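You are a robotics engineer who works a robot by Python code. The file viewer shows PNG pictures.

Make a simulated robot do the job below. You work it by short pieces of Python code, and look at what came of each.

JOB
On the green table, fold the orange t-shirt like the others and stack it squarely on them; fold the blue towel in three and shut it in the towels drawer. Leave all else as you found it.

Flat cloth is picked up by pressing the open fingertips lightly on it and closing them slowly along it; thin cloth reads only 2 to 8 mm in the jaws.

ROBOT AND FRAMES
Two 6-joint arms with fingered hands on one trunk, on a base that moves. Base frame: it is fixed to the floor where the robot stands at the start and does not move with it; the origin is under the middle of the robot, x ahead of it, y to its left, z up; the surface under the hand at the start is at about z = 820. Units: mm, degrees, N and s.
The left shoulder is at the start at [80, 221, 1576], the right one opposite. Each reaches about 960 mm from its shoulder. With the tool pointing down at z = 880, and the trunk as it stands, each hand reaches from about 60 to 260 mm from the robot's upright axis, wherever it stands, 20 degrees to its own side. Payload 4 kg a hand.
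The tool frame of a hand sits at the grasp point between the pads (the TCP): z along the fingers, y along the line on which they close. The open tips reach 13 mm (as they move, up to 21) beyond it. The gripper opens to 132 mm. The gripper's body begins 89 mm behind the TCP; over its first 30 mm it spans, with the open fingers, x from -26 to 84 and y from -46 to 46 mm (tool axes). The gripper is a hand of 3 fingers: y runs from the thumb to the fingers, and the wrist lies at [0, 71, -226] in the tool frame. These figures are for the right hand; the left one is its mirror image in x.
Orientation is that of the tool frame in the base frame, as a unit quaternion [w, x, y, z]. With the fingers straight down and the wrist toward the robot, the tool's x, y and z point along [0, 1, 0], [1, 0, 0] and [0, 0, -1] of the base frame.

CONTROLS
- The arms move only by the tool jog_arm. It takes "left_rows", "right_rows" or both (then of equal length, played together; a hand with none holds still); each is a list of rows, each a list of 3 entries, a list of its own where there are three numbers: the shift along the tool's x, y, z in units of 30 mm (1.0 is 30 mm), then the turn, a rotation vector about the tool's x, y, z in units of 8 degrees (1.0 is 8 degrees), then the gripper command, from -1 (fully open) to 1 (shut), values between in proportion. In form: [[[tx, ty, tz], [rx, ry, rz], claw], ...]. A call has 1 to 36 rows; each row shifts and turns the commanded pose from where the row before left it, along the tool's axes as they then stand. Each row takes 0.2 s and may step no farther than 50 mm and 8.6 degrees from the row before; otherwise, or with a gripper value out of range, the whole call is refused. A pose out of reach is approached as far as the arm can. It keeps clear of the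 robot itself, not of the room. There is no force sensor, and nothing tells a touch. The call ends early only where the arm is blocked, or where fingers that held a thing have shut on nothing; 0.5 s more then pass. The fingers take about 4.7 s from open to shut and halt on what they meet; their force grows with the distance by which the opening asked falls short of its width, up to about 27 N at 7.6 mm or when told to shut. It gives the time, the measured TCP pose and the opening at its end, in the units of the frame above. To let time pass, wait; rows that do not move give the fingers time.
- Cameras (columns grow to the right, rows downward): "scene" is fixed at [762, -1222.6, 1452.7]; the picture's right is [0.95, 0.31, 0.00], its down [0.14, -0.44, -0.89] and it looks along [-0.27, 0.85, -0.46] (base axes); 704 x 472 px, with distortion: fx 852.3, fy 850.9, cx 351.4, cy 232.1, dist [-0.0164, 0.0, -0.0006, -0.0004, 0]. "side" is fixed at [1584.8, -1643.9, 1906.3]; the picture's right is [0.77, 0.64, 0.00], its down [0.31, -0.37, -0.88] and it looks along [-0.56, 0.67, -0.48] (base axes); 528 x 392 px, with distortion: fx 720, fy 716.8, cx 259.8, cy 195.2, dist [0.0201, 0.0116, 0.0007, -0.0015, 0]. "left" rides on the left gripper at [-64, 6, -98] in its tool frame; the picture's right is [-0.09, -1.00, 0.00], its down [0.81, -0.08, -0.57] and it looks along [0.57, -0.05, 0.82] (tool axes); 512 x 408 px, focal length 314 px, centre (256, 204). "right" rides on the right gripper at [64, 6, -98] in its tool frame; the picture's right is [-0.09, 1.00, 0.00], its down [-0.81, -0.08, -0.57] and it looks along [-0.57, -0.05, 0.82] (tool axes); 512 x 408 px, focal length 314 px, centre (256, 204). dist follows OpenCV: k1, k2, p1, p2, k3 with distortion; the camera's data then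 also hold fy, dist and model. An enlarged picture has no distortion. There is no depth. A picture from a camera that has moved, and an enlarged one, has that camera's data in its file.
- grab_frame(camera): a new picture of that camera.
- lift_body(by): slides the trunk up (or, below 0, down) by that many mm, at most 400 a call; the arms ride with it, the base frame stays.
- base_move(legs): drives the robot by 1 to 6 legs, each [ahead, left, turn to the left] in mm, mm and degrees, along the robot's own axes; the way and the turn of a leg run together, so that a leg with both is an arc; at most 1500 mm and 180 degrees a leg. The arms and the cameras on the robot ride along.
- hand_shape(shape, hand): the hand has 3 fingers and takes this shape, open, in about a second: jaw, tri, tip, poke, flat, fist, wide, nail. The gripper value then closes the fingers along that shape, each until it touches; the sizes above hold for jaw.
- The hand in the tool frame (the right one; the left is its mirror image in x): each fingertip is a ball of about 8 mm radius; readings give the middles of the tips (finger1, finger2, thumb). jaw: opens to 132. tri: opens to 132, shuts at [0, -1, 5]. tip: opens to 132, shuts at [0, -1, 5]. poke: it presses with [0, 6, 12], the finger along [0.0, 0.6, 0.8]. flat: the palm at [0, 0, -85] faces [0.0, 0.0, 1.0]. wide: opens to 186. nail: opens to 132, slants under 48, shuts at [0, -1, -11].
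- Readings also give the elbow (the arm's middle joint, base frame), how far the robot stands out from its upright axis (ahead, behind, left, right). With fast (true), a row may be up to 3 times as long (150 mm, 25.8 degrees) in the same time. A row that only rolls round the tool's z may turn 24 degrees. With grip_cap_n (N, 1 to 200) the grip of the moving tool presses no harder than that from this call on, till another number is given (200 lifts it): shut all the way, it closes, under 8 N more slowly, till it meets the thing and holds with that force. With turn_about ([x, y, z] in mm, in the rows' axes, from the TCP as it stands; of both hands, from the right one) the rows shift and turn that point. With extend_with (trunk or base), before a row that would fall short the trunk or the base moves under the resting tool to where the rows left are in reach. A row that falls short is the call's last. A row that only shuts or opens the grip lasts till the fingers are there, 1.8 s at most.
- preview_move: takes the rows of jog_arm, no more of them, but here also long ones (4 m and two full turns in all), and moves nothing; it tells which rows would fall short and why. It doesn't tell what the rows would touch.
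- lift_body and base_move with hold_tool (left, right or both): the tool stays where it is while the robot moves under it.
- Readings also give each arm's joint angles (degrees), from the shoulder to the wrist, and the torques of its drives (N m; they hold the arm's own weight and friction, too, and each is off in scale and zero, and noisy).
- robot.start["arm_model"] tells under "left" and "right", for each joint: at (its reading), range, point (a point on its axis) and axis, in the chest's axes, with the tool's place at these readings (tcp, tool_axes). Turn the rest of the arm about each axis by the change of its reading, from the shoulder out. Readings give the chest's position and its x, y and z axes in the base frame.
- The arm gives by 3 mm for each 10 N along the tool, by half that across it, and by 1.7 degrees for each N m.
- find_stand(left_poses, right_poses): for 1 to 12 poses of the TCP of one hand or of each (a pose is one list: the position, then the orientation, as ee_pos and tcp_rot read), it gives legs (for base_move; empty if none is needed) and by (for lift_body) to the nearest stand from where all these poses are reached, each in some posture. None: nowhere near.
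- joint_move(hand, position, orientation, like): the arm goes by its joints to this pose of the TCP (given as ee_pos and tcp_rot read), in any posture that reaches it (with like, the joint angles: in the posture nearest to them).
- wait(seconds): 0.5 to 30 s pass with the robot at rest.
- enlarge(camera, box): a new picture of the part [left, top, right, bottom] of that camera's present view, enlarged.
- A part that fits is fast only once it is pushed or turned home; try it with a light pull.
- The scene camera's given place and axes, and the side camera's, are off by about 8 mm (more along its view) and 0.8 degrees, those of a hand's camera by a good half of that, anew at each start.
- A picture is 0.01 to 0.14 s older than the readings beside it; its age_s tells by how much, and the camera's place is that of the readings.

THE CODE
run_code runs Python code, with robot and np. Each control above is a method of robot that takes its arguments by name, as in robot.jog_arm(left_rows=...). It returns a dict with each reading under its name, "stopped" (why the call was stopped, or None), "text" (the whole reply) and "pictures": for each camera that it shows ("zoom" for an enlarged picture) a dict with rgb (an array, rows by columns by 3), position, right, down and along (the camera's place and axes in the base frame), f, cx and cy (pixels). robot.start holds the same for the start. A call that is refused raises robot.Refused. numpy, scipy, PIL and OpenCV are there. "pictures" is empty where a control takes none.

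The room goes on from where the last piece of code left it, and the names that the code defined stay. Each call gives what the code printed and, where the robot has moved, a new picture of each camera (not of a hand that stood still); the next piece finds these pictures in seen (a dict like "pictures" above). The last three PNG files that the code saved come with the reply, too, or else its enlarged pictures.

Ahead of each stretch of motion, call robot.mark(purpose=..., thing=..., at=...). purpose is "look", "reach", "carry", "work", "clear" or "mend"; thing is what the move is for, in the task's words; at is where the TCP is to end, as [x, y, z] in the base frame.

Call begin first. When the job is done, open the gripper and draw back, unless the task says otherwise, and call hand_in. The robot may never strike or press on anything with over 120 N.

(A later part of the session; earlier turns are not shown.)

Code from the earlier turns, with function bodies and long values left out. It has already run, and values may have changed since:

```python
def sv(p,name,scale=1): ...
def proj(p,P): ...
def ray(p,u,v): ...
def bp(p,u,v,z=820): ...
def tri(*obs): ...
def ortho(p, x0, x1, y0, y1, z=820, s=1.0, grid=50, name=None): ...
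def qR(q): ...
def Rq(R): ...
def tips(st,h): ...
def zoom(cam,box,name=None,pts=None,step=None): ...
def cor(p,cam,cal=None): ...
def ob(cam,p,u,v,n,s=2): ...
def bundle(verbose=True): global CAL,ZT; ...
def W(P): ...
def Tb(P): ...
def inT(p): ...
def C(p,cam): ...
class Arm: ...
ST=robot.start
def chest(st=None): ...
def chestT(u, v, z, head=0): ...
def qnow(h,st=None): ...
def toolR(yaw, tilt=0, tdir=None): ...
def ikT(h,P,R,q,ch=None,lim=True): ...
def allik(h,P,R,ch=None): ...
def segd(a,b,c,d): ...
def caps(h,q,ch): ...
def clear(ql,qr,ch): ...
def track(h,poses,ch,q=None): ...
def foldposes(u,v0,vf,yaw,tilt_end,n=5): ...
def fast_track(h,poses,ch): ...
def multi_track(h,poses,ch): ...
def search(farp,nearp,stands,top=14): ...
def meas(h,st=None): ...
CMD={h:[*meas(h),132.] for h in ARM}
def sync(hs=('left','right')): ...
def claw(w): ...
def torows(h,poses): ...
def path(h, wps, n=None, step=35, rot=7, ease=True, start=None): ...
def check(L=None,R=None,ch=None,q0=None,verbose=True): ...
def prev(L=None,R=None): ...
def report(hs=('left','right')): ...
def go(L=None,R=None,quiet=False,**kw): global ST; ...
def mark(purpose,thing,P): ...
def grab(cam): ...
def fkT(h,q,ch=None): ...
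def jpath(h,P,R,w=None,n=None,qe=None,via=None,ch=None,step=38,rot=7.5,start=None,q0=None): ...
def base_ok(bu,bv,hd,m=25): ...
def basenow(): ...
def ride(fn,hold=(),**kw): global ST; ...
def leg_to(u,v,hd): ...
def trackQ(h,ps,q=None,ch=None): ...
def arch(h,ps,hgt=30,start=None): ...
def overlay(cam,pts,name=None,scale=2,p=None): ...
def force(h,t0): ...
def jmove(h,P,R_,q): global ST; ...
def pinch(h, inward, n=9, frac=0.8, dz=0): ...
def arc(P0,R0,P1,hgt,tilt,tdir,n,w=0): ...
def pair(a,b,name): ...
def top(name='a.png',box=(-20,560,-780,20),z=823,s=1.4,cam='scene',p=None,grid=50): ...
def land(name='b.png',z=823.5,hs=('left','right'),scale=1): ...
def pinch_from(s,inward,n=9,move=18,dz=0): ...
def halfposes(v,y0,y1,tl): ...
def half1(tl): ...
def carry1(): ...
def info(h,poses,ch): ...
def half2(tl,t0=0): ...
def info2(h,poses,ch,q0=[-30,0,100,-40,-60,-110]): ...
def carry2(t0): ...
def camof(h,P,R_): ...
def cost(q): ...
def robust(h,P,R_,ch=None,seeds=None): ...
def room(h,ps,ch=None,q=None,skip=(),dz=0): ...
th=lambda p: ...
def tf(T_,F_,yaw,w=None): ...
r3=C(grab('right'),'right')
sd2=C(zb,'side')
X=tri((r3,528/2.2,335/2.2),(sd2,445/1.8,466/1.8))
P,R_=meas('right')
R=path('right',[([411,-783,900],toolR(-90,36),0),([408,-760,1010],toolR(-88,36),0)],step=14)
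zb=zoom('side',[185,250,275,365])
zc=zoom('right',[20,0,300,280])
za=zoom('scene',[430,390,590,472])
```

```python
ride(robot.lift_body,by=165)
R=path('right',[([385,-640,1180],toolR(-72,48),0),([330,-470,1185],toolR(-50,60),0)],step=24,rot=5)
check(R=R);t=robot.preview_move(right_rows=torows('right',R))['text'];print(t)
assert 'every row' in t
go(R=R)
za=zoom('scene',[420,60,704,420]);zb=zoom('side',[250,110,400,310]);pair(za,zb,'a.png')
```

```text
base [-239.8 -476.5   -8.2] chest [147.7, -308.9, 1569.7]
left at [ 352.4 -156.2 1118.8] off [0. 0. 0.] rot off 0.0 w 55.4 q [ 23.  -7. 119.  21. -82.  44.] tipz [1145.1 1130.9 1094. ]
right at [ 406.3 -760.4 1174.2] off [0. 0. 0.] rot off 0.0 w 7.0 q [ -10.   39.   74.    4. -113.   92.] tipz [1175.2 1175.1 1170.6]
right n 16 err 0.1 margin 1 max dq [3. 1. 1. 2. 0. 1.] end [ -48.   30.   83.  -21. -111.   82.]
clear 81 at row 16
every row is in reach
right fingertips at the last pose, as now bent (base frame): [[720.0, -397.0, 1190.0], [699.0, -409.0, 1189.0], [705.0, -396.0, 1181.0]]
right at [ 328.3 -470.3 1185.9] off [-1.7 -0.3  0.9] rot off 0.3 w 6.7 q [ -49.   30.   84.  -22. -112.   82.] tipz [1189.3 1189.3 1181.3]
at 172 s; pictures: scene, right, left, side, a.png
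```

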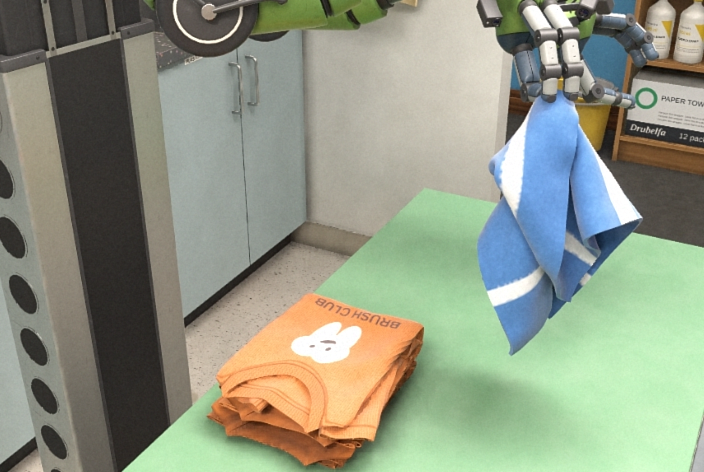

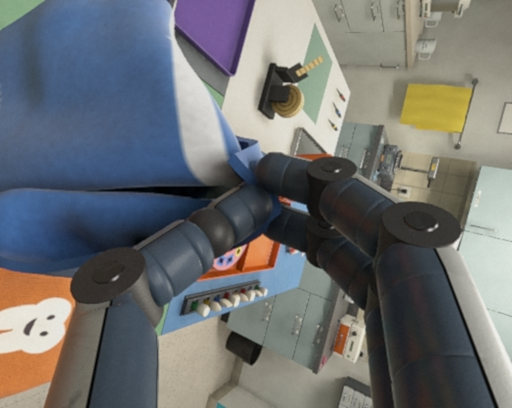

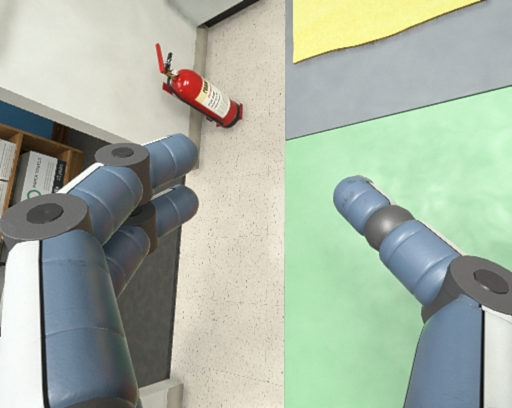

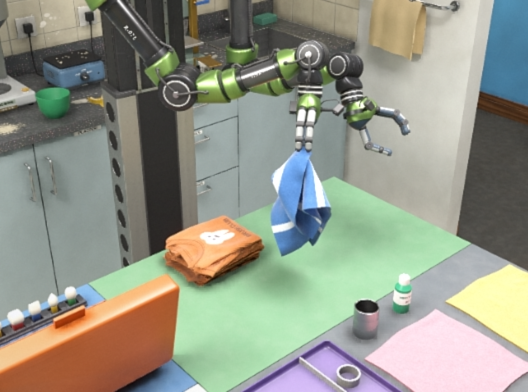

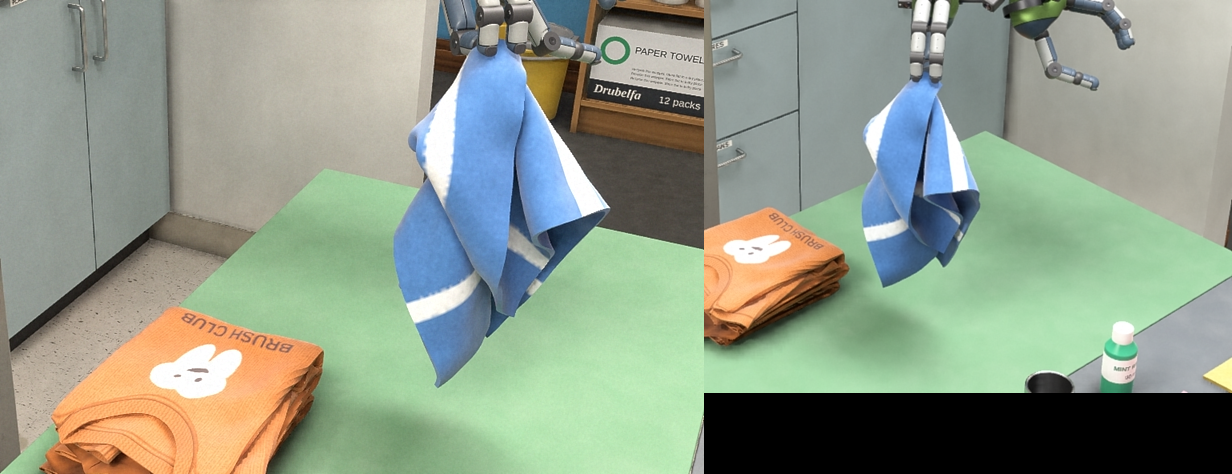

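```python
za=zoom('scene',[440,150,660,370]);zb=zoom('side',[255,170,350,265]);sv(za,'a.png',2);sv(zb,'b.png',2.4)
```

```text
at 175 s; pictures: a.png, b.png
```

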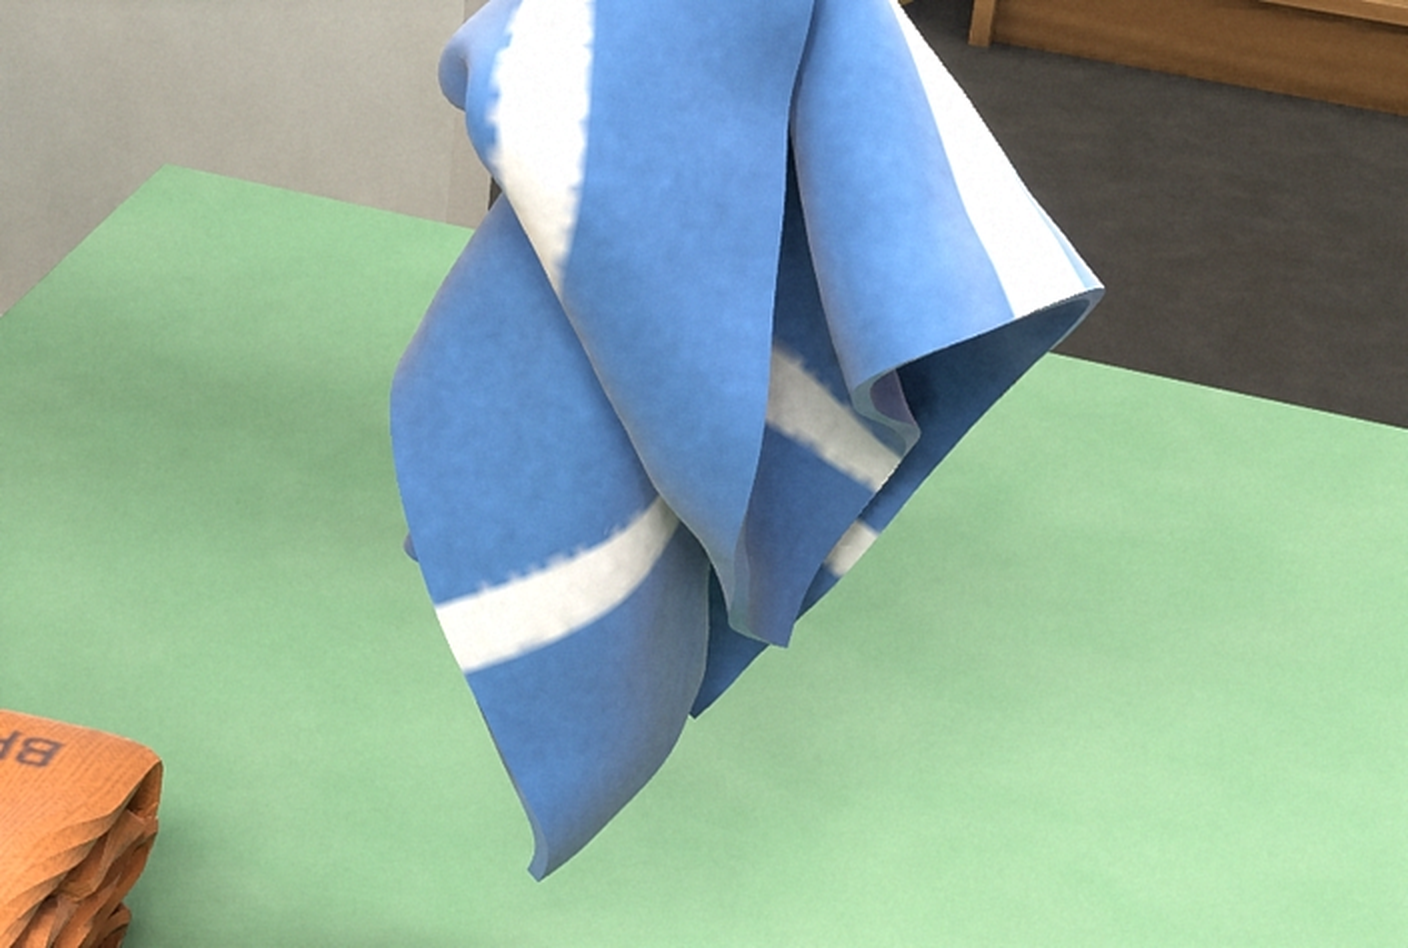

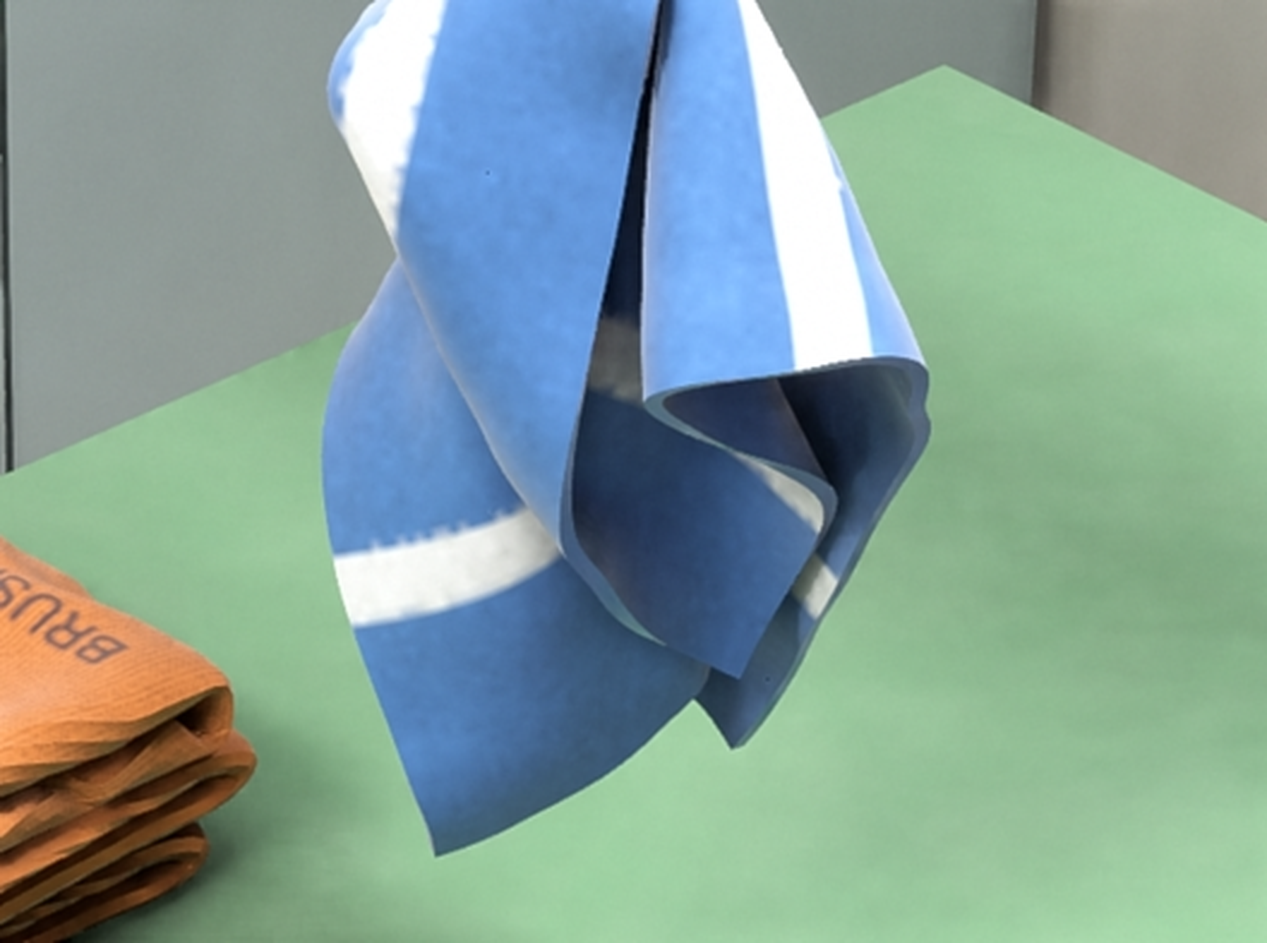

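```python
sc=C(za,'scene');sd=C(zb,'side');TW={}
for n,a,b in(('C4',(538,880),(437,855)),('C4 long s1',(467,672),(356,627)),('C4 long s2',(436,606),(334,558)),('C3',(692,716),(737,748)),('C3 long s1',(840,577),(822,620)),('C3 long s2',(878,535),(840,580)),('C2',(787,646),(739,678)),('C2 long s1',(877,492),(818,533)),('mid s1',(1015,318),(795,370)),('mid s2',(1095,290),(873,357)),('fold',(857,392),(645,403))):
    X=tri((sc,a[0]/2,a[1]/2),(sd,b[0]/2.4,b[1]/2.4));TW[n]=X[0];print(n,X)
```

```text
C4 (array([ 327.52, -532.29,  909.04]), [0.1, 0.1])
C4 long s1 (array([ 307.11, -541.88,  970.8 ]), [0.1, 0.1])
C4 long s2 (array([ 297.55, -540.68,  986.17]), [0.3, 0.3])
C3 (array([ 340.88, -439.78,  907.97]), [0.1, 0.1])
C3 long s1 (array([ 376.07, -448.15,  966.58]), [0.1, 0.1])
C3 long s2 (array([ 384.53, -451.48,  983.4 ]), [0.1, 0.1])
C2 (array([ 369.26, -469.81,  955.55]), [0.2, 0.2])
C2 long s1 (array([ 384.14, -459.77, 1000.15]), [0.0, 0.0])
mid s1 (array([ 416.54, -504.94, 1077.59]), [0.1, 0.1])
mid s2 (array([ 431.44, -494.75, 1083.63]), [0.0, 0.0])
fold (array([ 387.16, -524.42, 1061.9 ]), [1.1, 1.1])
at 175 s; pictures: none, as the robot has not moved
```

```python
for bu,bv,z in((-285,-350,1570),(-285,-350,1530),(-300,-330,1530)):
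    ch=chestT(bu,bv,z,0);print(bu,bv,z,base_ok(bu,bv,0))
    for h,P,R_ in(('right',[120,-300,1110],toolR(-5,65)),('right',[200,-300,1040],toolR(-5,55)),('right',[300,-300,960],toolR(-5,48)),('right',[385,-300,880],toolR(-5,45)),
                  ('right',[140,-350,840],toolR(30,25)),('right',[140,-350,840],toolR(10,15)),('left',[140,-250,840],toolR(-30,25)),('left',[140,-150,840],toolR(-30,15))):
        b=robust(h,P,R_,ch);print('  ',h,P,None if b is None else (b[0].round(),round(b[1])))
```

```text
-285 -350 1570 True
   right [120, -300, 1110] (array([-61.,  -8., 117., -23., -98.,  61.]), 17)
   right [200, -300, 1040] (array([-47.,   1., 101., -12., -92.,  50.]), 23)
   right [300, -300, 960] (array([-36.,  16.,  71.,  -5., -81.,  41.]), 34)
   right [385, -300, 880] None
   right [140, -350, 840] (array([-32.,   3.,  72.,   1., -90.,   2.]), 25)
   right [140, -350, 840] (array([-32.,  10.,  64.,   9., -97.,  21.]), 18)
   left [140, -250, 840] (array([-18.,  -3.,  79.,  -3., -91., -11.]), 24)
   left [140, -150, 840] (array([ -4.,  -0.,  76., -11., -99., -25.]), 16)
-285 -350 1530 True
   right [120, -300, 1110] (array([ -61.,   -6.,  122.,  -23., -104.,   58.]), 11)
   right [200, -300, 1040] (array([-47.,   2., 106., -12., -99.,  49.]), 16)
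   right [300, -300, 960] (array([-36.,  15.,  79.,  -5., -88.,  41.]), 27)
   right [385, -300, 880] (array([-30.,  37.,  30.,  -3., -64.,  36.]), 6)
   right [140, -350, 840] (array([-32.,   1.,  81.,   1., -97.,   2.]), 18)
   right [140, -350, 840] (array([ -32.,    8.,   74.,    9., -105.,   22.]), 10)
   left [140, -250, 840] (array([-18.,  -5.,  88.,  -3., -98., -12.]), 17)
   left [140, -150, 840] (array([  -4.,   -2.,   85.,  -11., -106.,  -26.]), 9)
-300 -330 1530 True
   right [120, -300, 1110] (array([ -57.,   -7.,  123.,  -22., -103.,   55.]), 12)
   right [200, -300, 1040] (array([-43.,   1., 107., -11., -98.,  46.]), 17)
   right [300, -300, 960] (array([-33.,  15.,  78.,  -5., -87.,  38.]), 28)
   right [385, -300, 880] (array([-27.,  39.,  27.,  -3., -62.,  34.]), 3)
   right [140, -350, 840] (array([-29.,   2.,  81.,  -0., -97.,  -1.]), 18)
   right [140, -350, 840] (array([ -28.,    8.,   73.,    8., -105.,   19.]), 10)
   left [140, -250, 840] (array([-21.,  -2.,  85.,  -2., -98.,  -9.]), 17)
   left [140, -150, 840] (array([  -7.,    0.,   83.,  -10., -106.,  -23.]), 9)
at 175 s; pictures: none, as the robot has not moved
```

```python
ride(robot.base_move,legs=[leg_to(-285,-350,0)])
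ride(robot.lift_body,by=-45)
R=path('right',[([120,-300,1118],toolR(-8,66),0)],step=22,rot=5)
qp=np.array([14,-8,104,5,-90,10.]);PL,RL=fkT('left',qp);print(PL)
L=jpath('left',PL,RL,38,qe=qp,n=len(R))
R2=path('right',[([190,-300,1060],toolR(-6,57),0),([285,-300,975],toolR(-5,50),0),([368,-300,888],toolR(-5,47),0)],step=17,rot=5,start=R[-1])
R+=R2;L+=[L[-1]]*len(R2);print(len(R))
check(L,R);room('left',L);t=robot.preview_move(left_rows=torows('left',L[:36]),right_rows=torows('right',R[:36]))['text'];print(t)
assert 'every row' in t
mark('carry','blue towel, laid out on the free table',[368,-300,888])
go(L,R)
za=zoom('scene',[330,160,660,400]);zb=zoom('side',[230,160,400,290]);pair(za,zb,'a.png');top('b.png',(-20,530,-560,0),s=1.6,z=826)
```

```text
base [-282.6 -349.4    0.2] chest [125.4, -176.3, 1569.7]
left at [ 257.3   50.6 1119.8] off [0. 0. 0.] rot off 0.0 w 55.4 q [ 23.  -7. 119.  20. -82.  44.] tipz [1146.1 1133.4 1095. ]
right at [ 278.1 -264.1 1185.6] off [0. 0. 0.] rot off 0.0 w 6.7 q [ -49.   30.   84.  -22. -112.   82.] tipz [1189. 1189. 1181.]
base [-282.6 -349.4    0.2] chest [124.6, -174.4, 1525.3]
left at [ 256.7   52.2 1075.6] off [0. 0. 0.] rot off 0.0 w 55.4 q [ 23.  -7. 119.  20. -82.  44.] tipz [1101.9 1089.1 1050.9]
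right at [ 277.2 -262.9 1141.6] off [0. 0. 0.] rot off 0.0 w 6.7 q [ -49.   30.   84.  -22. -112.   82.] tipz [1145. 1145. 1137.]
[222.28 -21.46 938.15]
33
left n 33 err 0.1 margin 25 max dq [1. 0. 2. 2. 1. 4.] end [ 14.  -8. 104.   5. -90.  10.]
right n 33 err 0.1 margin 3 max dq [2. 4. 6. 2. 3. 3.] end [-31.  29.  47.  -4. -70.  37.]
clear 79 at row 7
left room {}
every row is in reach
left fingertips at the last pose, as now bent (base frame): [[707.0, 58.0, 961.0], [701.0, 81.0, 958.0], [655.0, 52.0, 909.0]]
right fingertips at the last pose, as now bent (base frame): [[784.0, -227.0, 890.0], [777.0, -250.0, 889.0], [772.0, -236.0, 884.0]]
left at [221.9 -23.  937.3] off [-0.4 -1.6 -0.8] rot off 0.2 w 39.0 q [ 14.  -9. 104.   5. -90.  10.] tipz [954.5 951.5 913.8]
right at [ 369.2 -300.   886.7] off [ 1.2  0.  -1.3] rot off 0.5 w 6.7 q [-32.  29.  47.  -5. -70.  38.] tipz [888.8 888.8 882.8]
at 188 s; pictures: scene, right, left, side, a.png, b.png
```

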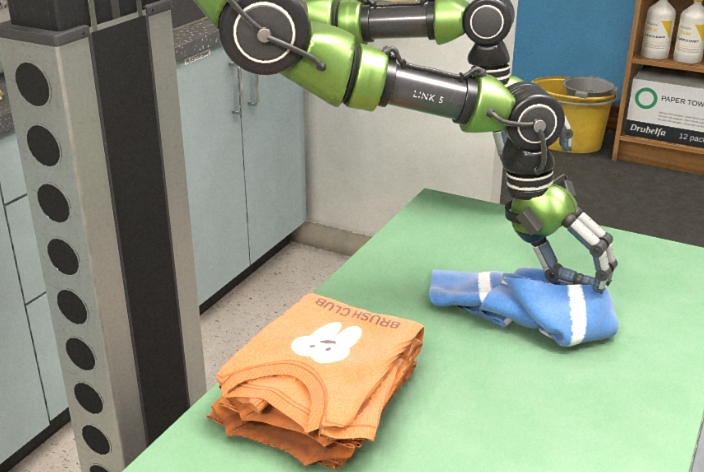

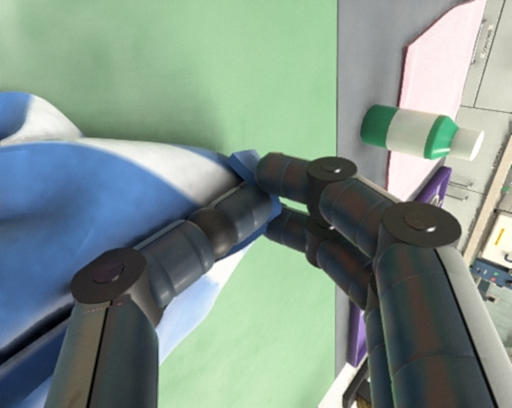

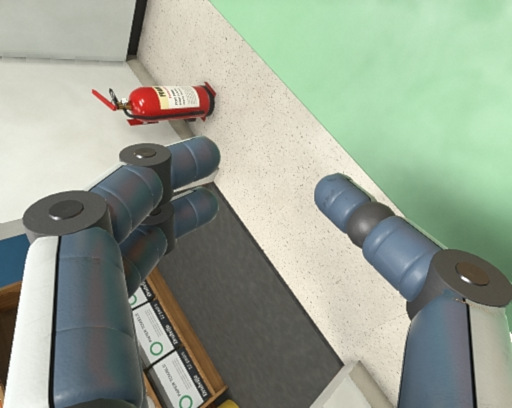

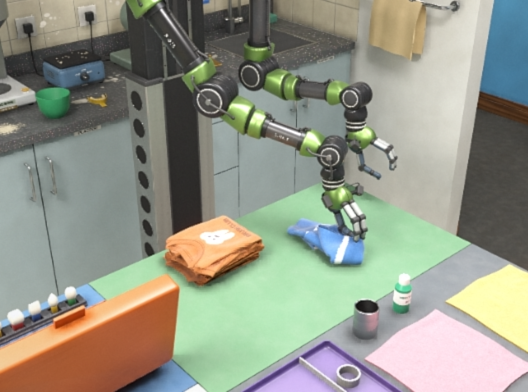

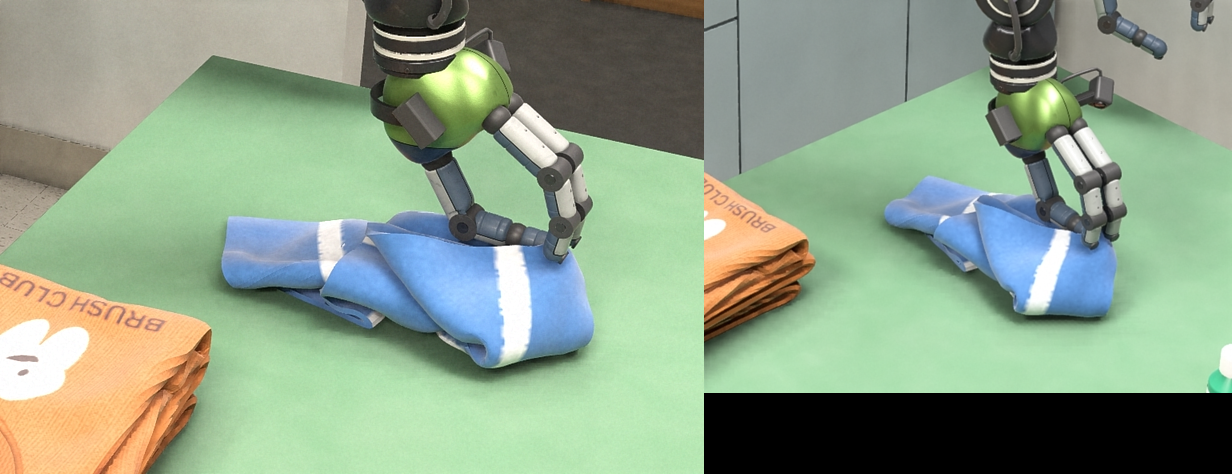

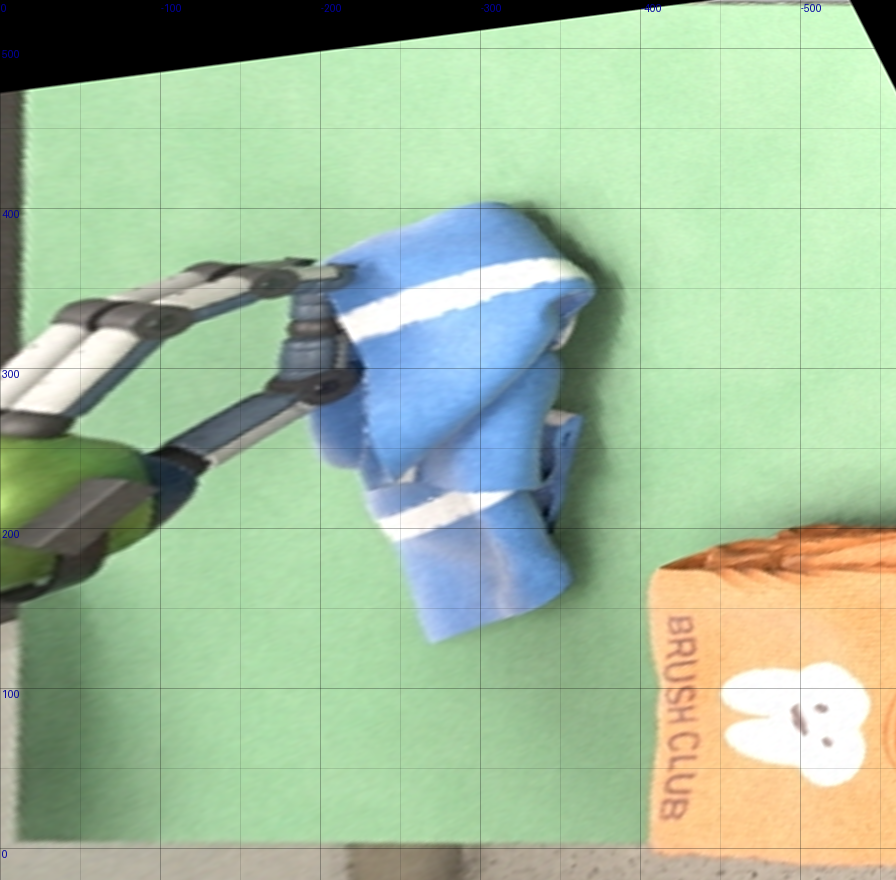

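```python
za=zoom('scene',[415,250,565,350]);zb=zoom('side',[280,205,360,270]);sv(za,'a.png',2);sv(zb,'b.png',2.4)
```

```text
at 188 s; pictures: a.png, b.png
```

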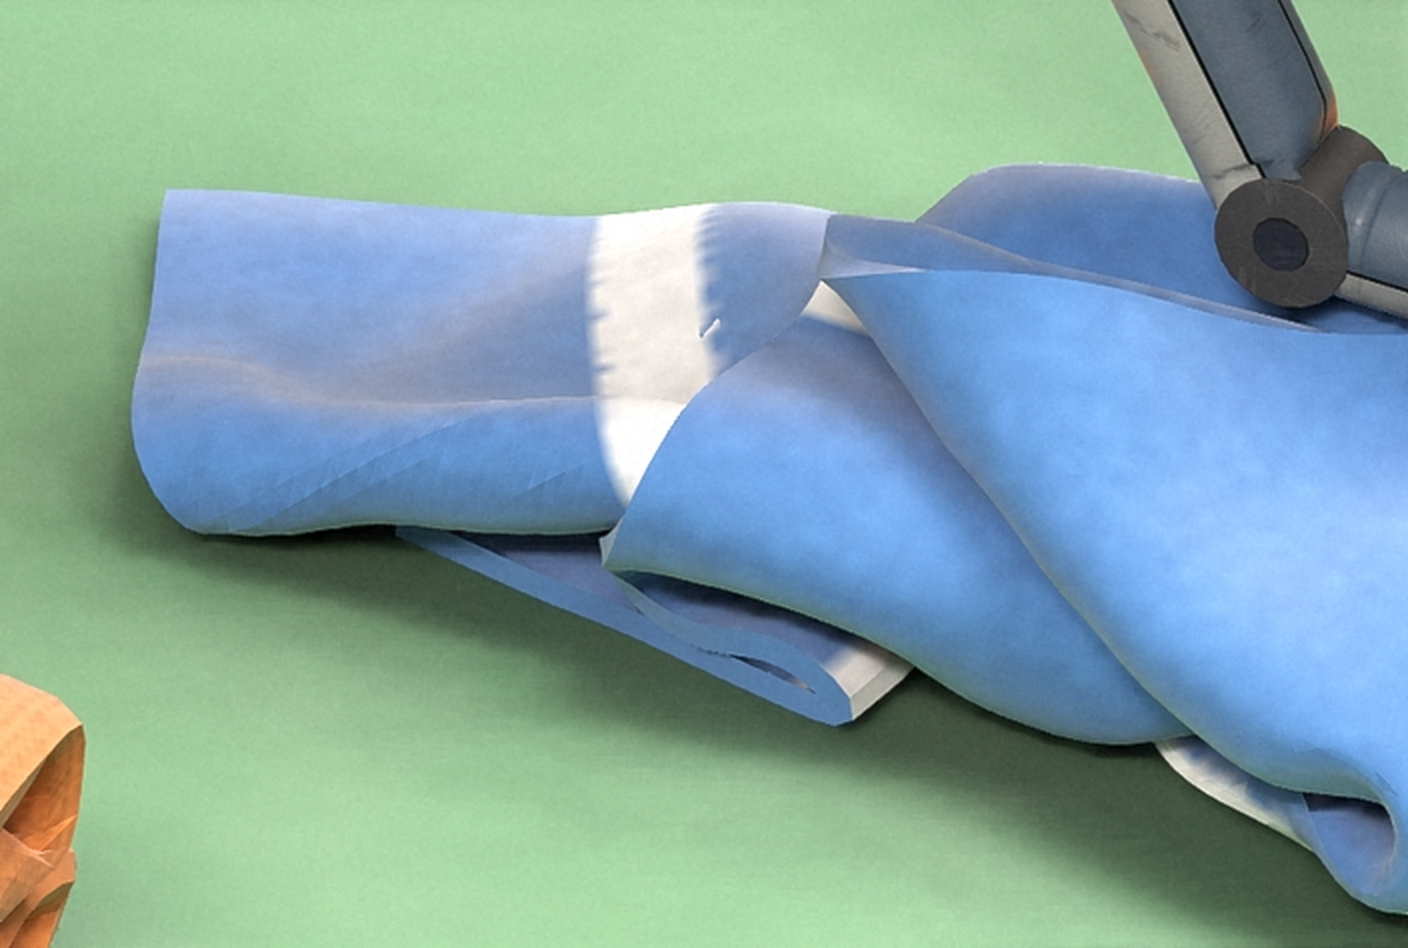

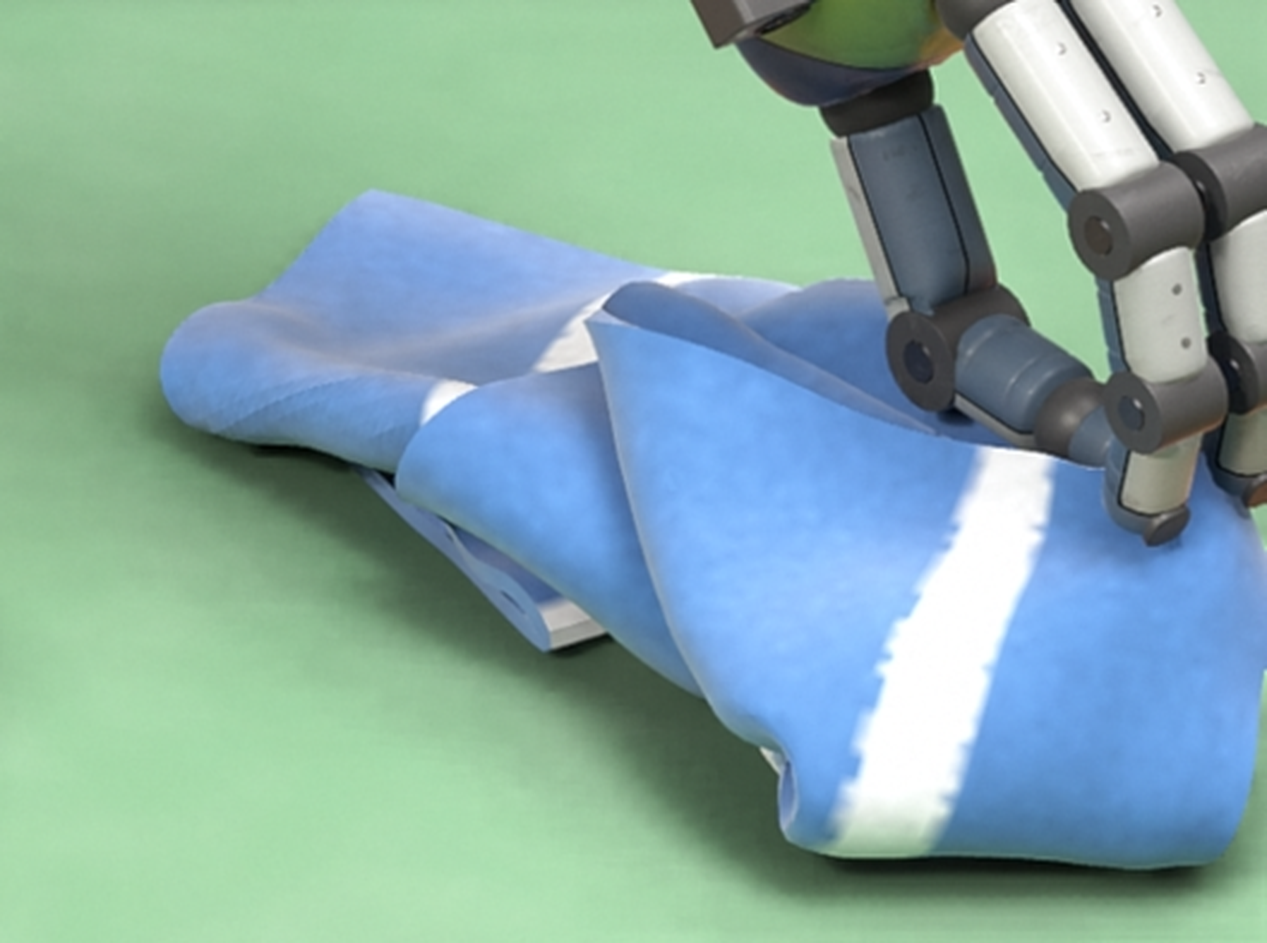

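```python
sc=C(za,'scene');sd=C(zb,'side')
c3=tri((sc,167/2,190/2),(sd,372/2.4,189/2.4));print(c3)
s1=tri((sc,597/2,215/2),(sd,665/2.4,272/2.4));print(s1)
print(tri((sc,140/2,365/2),(sd,215/2.4,305/2.4)))
for yaw in(-20,-30):
  for tl in(15,25,40):
    b=robust('left',[155,-283,842],toolR(yaw,tl));print(yaw,tl,b[0].round(),round(b[1]))
```

```text
(array([ 129.02, -269.65,  826.  ]), [0.2, 0.2])
(array([ 193.22, -251.05,  828.69]), [0.1, 0.1])
(array([ 151.48, -334.76,  835.56]), [0.1, 0.1])
-20 15 [ -23.    5.   79.    1. -108.    4.] 7
-20 25 [-24.  -2.  86.   1. -99.   4.] 16
-20 40 [-25. -10.  91.  -0. -81.   5.] 34
-30 15 [ -24.    5.   79.   -3. -108.   -7.] 7
-30 25 [-23.  -2.  86.  -2. -99.  -7.] 16
-30 40 [-22. -10.  91.  -0. -81.  -8.] 34
at 188 s; pictures: none, as the robot has not moved
```

```python
R=path('right',[([369,-300,884],toolR(-5,45),30)],n=6,ease=False)
R+=path('right',[([362,-305,925],toolR(-3,45),34),([290,-430,975],toolR(10,50),44),([230,-560,1000],toolR(25,58),50)],start=R[-1],step=28)
d=np.array([np.cos(np.radians(-26)),np.sin(np.radians(-26)),0]);c3p=np.array([129,-269.7,0])
hov=tf(c3p-3*d+[0,0,829.5],c3p+46*d+[0,0,834],-26);print(hov[0],hov[2])
L=[tuple(CMD['left'])]*8+path('left',[([175,-190,895],toolR(-15,32),34),([hov[0][0],hov[0][1],858],toolR(-26,22),32)],n=len(R)-8)
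check(L,R);room('right',R);t=robot.preview_move(left_rows=torows('left',L[:36]),right_rows=torows('right',R[:36]))['text'];print(t)
assert 'every row' in t
mark('reach','blue towel, free corner',hov[0])
go(L,R)
ride(robot.lift_body,hold=('left',),by=50,hold_tool='left')
za=zoom('scene',[400,230,640,390]);sv(za,'a.png')
overlay('left',[c3p-3*d+[0,0,821],c3p+46*d+[0,0,826],c3p+[0,0,826]],'b.png',p=grab('left'))
```

```text
[ 147.95 -278.94  836.23] 32.20619879649311
left n 21 err 0.1 margin 10 max dq [4. 2. 3. 1. 2. 2.] end [ -23.   -2.   89.   -1. -105.   -3.]
right n 21 err 0.0 margin 20 max dq [5. 4. 8. 2. 6. 8.] end [ 11. -12. 113.  11. -86. -35.]
clear 126 at row 10
right room {'table': (40, 5)}
every row is in reach
left fingertips at the last pose, as now bent (base frame): [[575.0, -206.0, 863.0], [589.0, -187.0, 863.0], [539.0, -166.0, 843.0]]
right fingertips at the last pose, as now bent (base frame): [[597.0, -457.0, 1002.0], [602.0, -480.0, 1002.0], [592.0, -470.0, 994.0]]
left at [ 147.5 -280.6  857. ] off [-0.4 -1.7 -1. ] rot off 0.3 w 31.7 q [ -24.   -2.   89.   -1. -105.   -3.] tipz [860.3 860.4 844.1]
right at [ 230.  -560.6  998.2] off [ 0.  -0.6 -1.8] rot off 0.3 w 47.7 q [ 11. -12. 113.  11. -86. -35.] tipz [1021.9 1022.8  967.6]
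base [-282.6 -349.4    0.2] chest [123.6, -176.7, 1574.5]
left at [ 148.3 -280.8  856.8] off [ 0.3 -1.9 -1.2] rot off 0.3 w 31.7 q [-23.   0.  78.  -1. -96.  -3.] tipz [860.1 860.2 843.9]
right at [ 229.8 -560.5 1048.2] off [0. 0. 0.] rot off 0.0 w 47.7 q [ 11. -12. 113.  11. -86. -35.] tipz [1071.9 1072.8 1017.6]
at 195 s; pictures: scene, right, left, side, a.png, b.png
```

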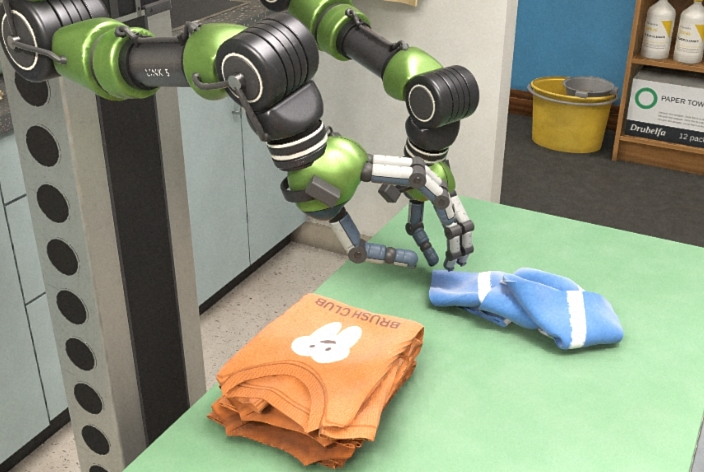

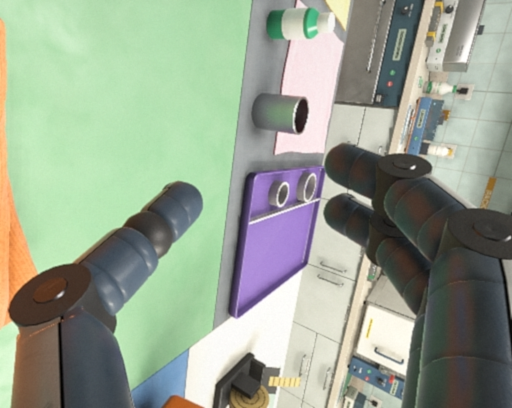

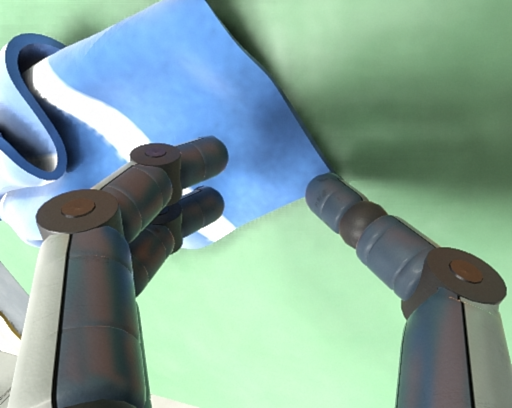

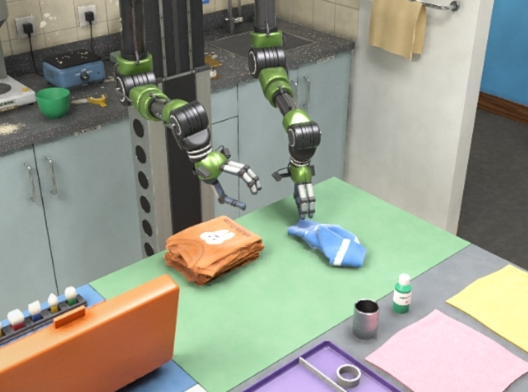

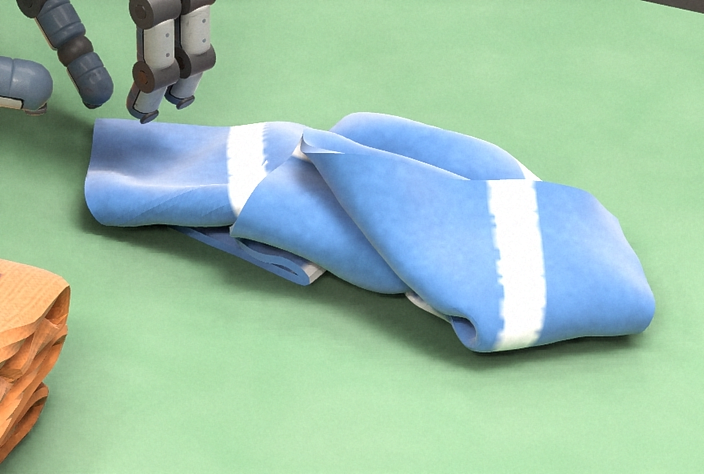

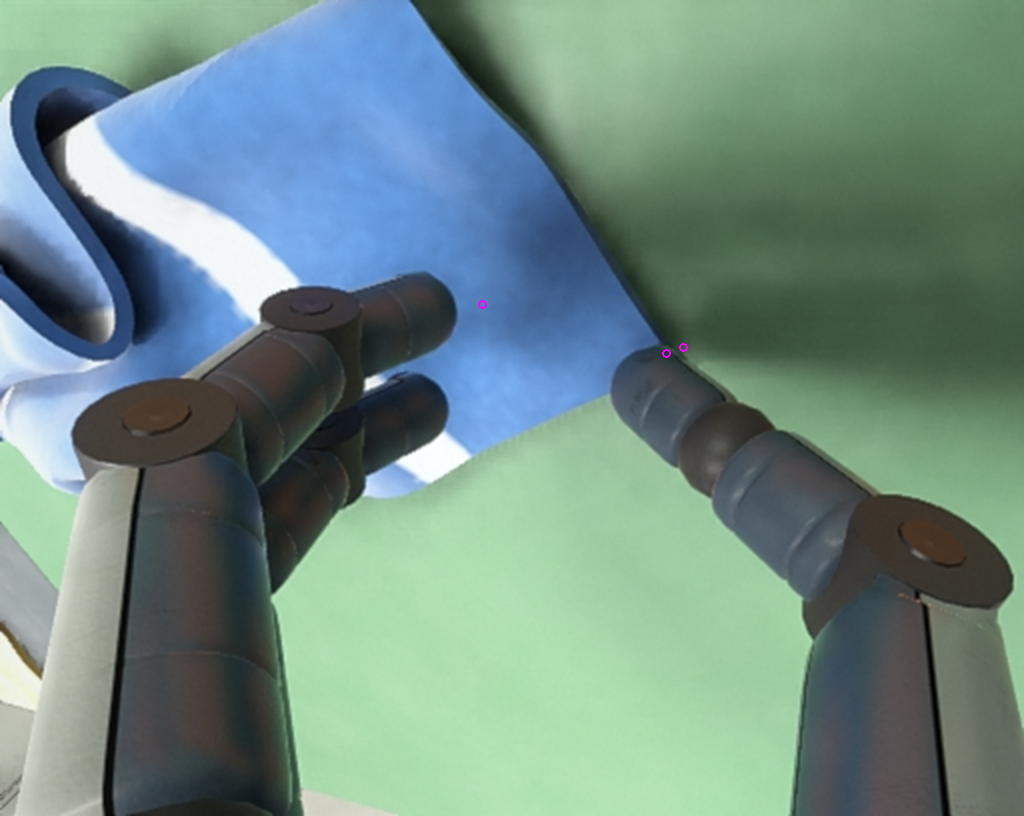

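```python
d=np.array([np.cos(np.radians(-22)),np.sin(np.radians(-22)),0]);c3p=np.array([129,-267,0])
g=tf(c3p+1*d+[0,0,830.5],c3p+47*d+[0,0,832],-22);print(g[0],g[2])
g=(g[0],toolR(-22,4),g[2])
L=path('left',[(g[0]+[0,0,9],g[1],g[2]),g],n=6)
L+=[L[-1]]+pinch_from(L[-1],d,n=9,move=10,dz=-2)
check(L=L);go(L=L);print(ST['left_fingertips'])
za=zoom('scene',[400,220,550,330]);sv(za,'a.png')
```

```text
[ 151.12 -275.94  835.75] 29.02445002387317
left n 16 err 0.0 margin 8 max dq [0. 4. 6. 0. 3. 1.] end [ -23.   18.   49.    0. -103.    1.]
clear 178 at row 5
left at [ 160.3 -281.3  836.6] off [-0.1 -1.6  2.9] rot off 0.2 w 0.0 q [ -23.   17.   51.    0. -105.    1.] tipz [830.4 830.2 832.2]
[[-11.9, 1.8, 6.3], [12.3, 2.2, 6.6], [0.1, -5.5, 4.0]]
at 198 s; pictures: scene, left, side, a.png
```

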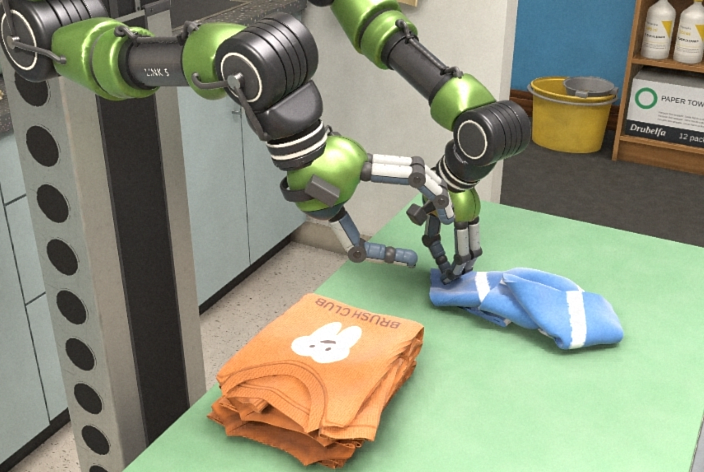

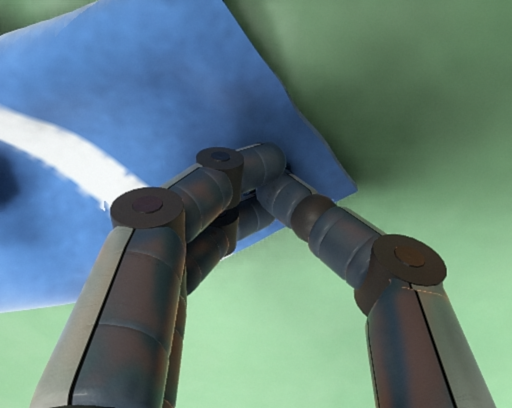

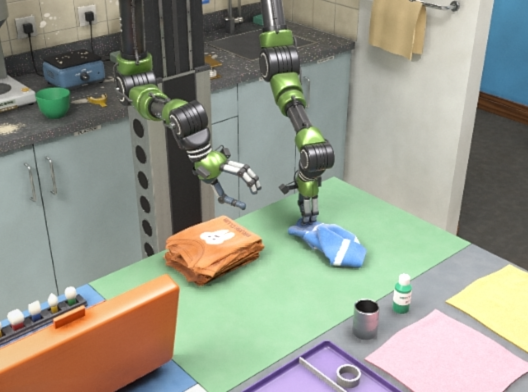

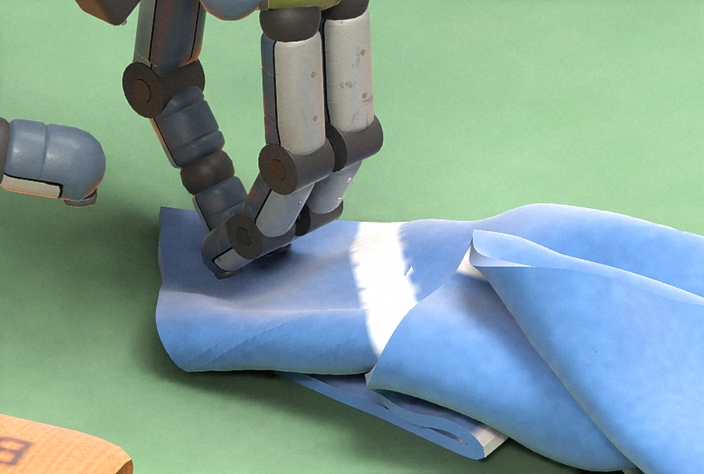

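```python
lc=C(grab('left'),'left');sc=C(za,'scene')
print(tri((lc,357,190),(sc,161,208)))
print(Tb(tips(ST,'left')),ST['left_joint torques'])
zc=zoom('left',[180,100,400,280]);sv(zc,'a.png',2)
```

```text
(array([ 124.14, -266.29,  825.35]), [0.1, 0.1])
[[ 157.92 -293.16  830.42]
 [ 167.39 -270.89  830.18]
 [ 155.53 -279.25  832.24]] [-1.61, 10.05, -0.37, 3.62, -0.11, 0.62, -0.05]
at 198 s; pictures: a.png
```

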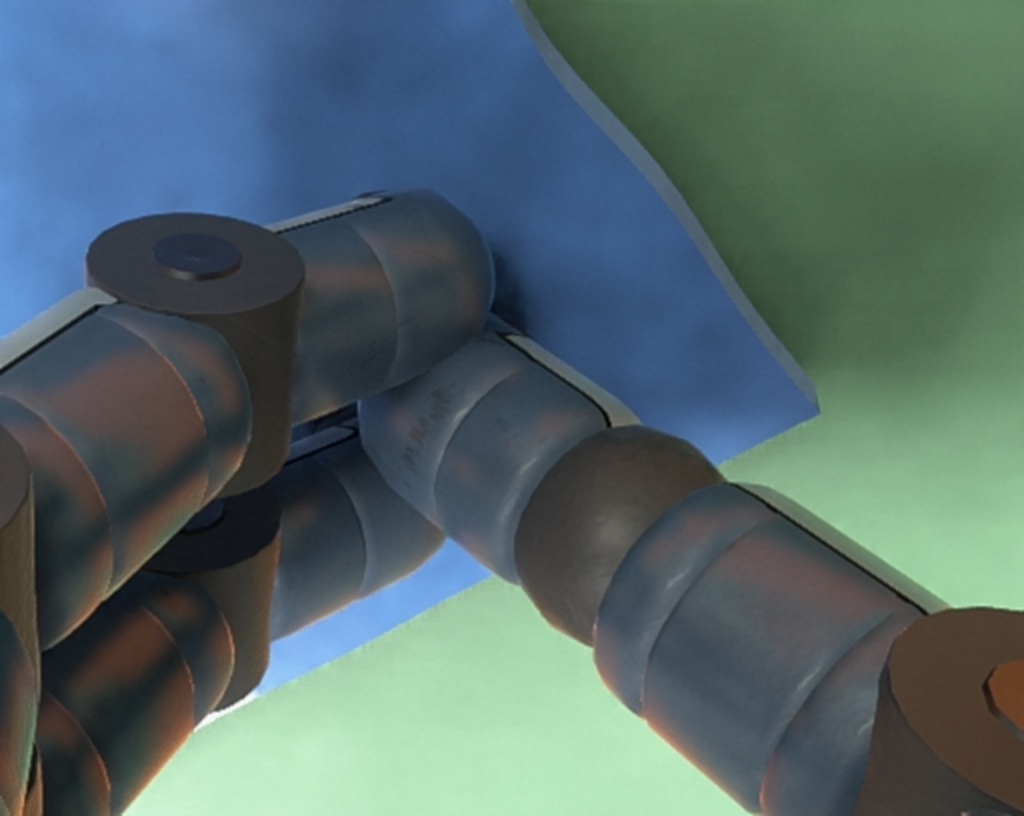

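```python
d=np.array([np.cos(np.radians(-24)),np.sin(np.radians(-24)),0]);c3p=np.array([124,-265.5,0])
Pg=c3p+(11+31)*d+[0,0,834.5];Rg=toolR(-24,2)
P0=CMD['left'][0]
L=path('left',[(P0+[0,0,12],toolR(-22,6),6),(Pg+[0,0,14],toolR(-24,5),45)],n=10,ease=False)
L+=path('left',[(Pg,Rg,45)],n=4,start=L[-1]);L+=[L[-1]]
check(L=L)
mark('mend','blue towel, missed corner',Pg)
go(L=L);print(Tb(tips(ST,'left')),ST['left_joint torques'])
L=pinch_from(CMD['left'],d,n=14,move=14,dz=-1.5)[:7]
go(L=L);print(Tb(tips(ST,'left')))
za=zoom('scene',[400,220,550,330]);sv(za,'a.png')
```

```text
left n 15 err 0.1 margin 9 max dq [0. 2. 4. 0. 1. 0.] end [ -23.   21.   45.   -1. -104.   -1.]
clear 173 at row 14
left at [ 162.8 -284.7  837. ] off [ 0.5 -2.2  2.5] rot off 0.3 w 46.4 q [ -23.   20.   48.   -1. -105.   -0.] tipz [833.4 832.9 831.9]
[[ 185.96 -307.97  833.43]
 [ 195.   -286.38  832.91]
 [ 133.59 -272.42  831.87]] [-1.89, 10.09, -0.52, 2.91, 0.18, -0.02, -0.2]
left at [ 170.5 -288.3  836.8] off [ 1.3 -2.6  3. ] rot off 0.5 w 20.2 q [ -23.   22.   44.   -1. -104.   -0.] tipz [831.7 831.4 831.9]
[[ 183.27 -306.17  831.69]
 [ 193.18 -284.42  831.39]
 [ 153.22 -280.87  831.92]]
at 204 s; pictures: scene, left, side, a.png
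```

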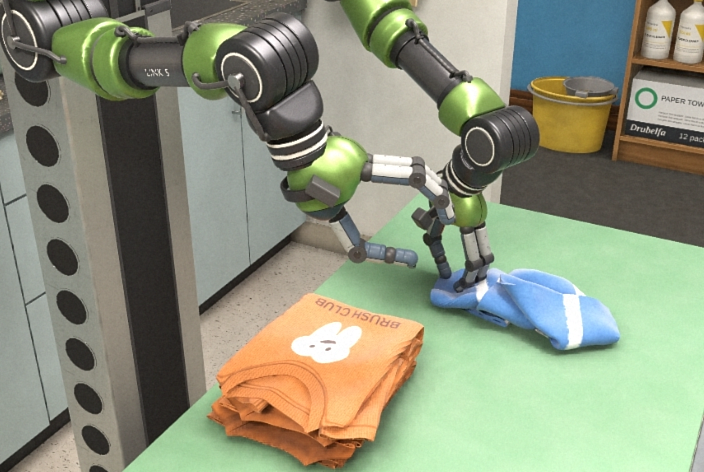

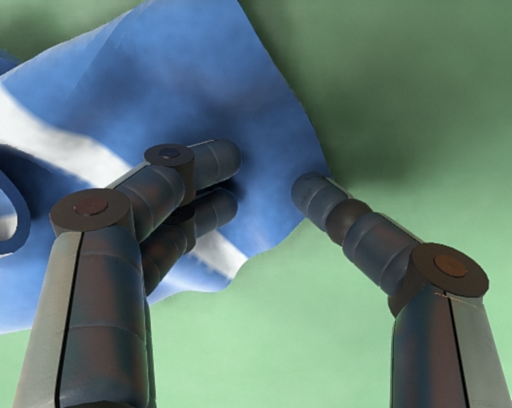

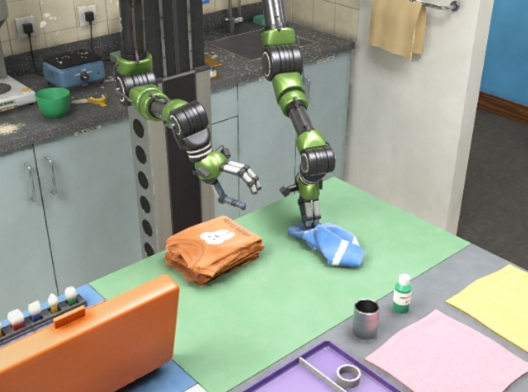

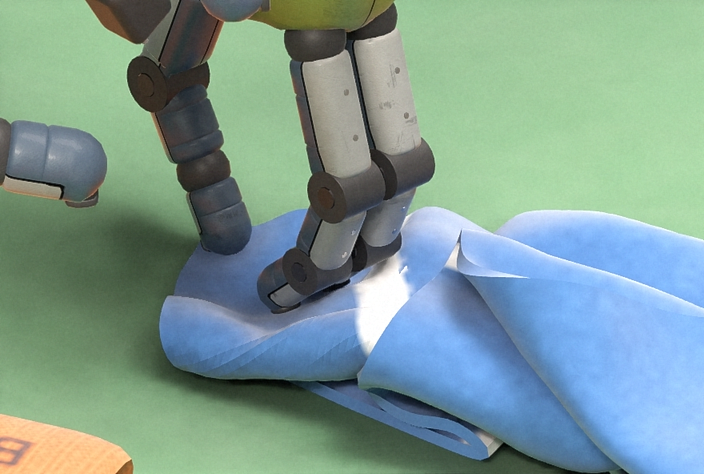

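```python
print(CMD['left'][0], CMD['left'][2], d)
mark('reach','blue towel',CMD['left'][0])
r=go(L=pinch_from(CMD['left'],d,n=7,move=7,dz=-1))
report()
```

```text
[ 169.26 -285.65  833.75] 20.76923076923077 [ 0.91 -0.41  0.  ]
left at [ 175.3 -290.2  833.7] off [-0.3 -1.7  1. ] rot off 0.3 w 12.2 q [ -23.   23.   41.   -1. -102.   -0.] tipz [830.  831.2 832.9]
left at [ 175.3 -290.2  833.7] off [-0.3 -1.7  1. ] rot off 0.3 w 12.2 q [ -23.   23.   41.   -1. -102.   -0.] tipz [830.  831.2 832.9]
right at [ 229.7 -560.6 1048.6] off [-0.1 -0.1  0.4] rot off 0.0 w 47.7 q [ 11. -12. 114.  11. -86. -35.] tipz [1072.3 1073.2 1018. ]
at 206 s; pictures: scene, left, side
```

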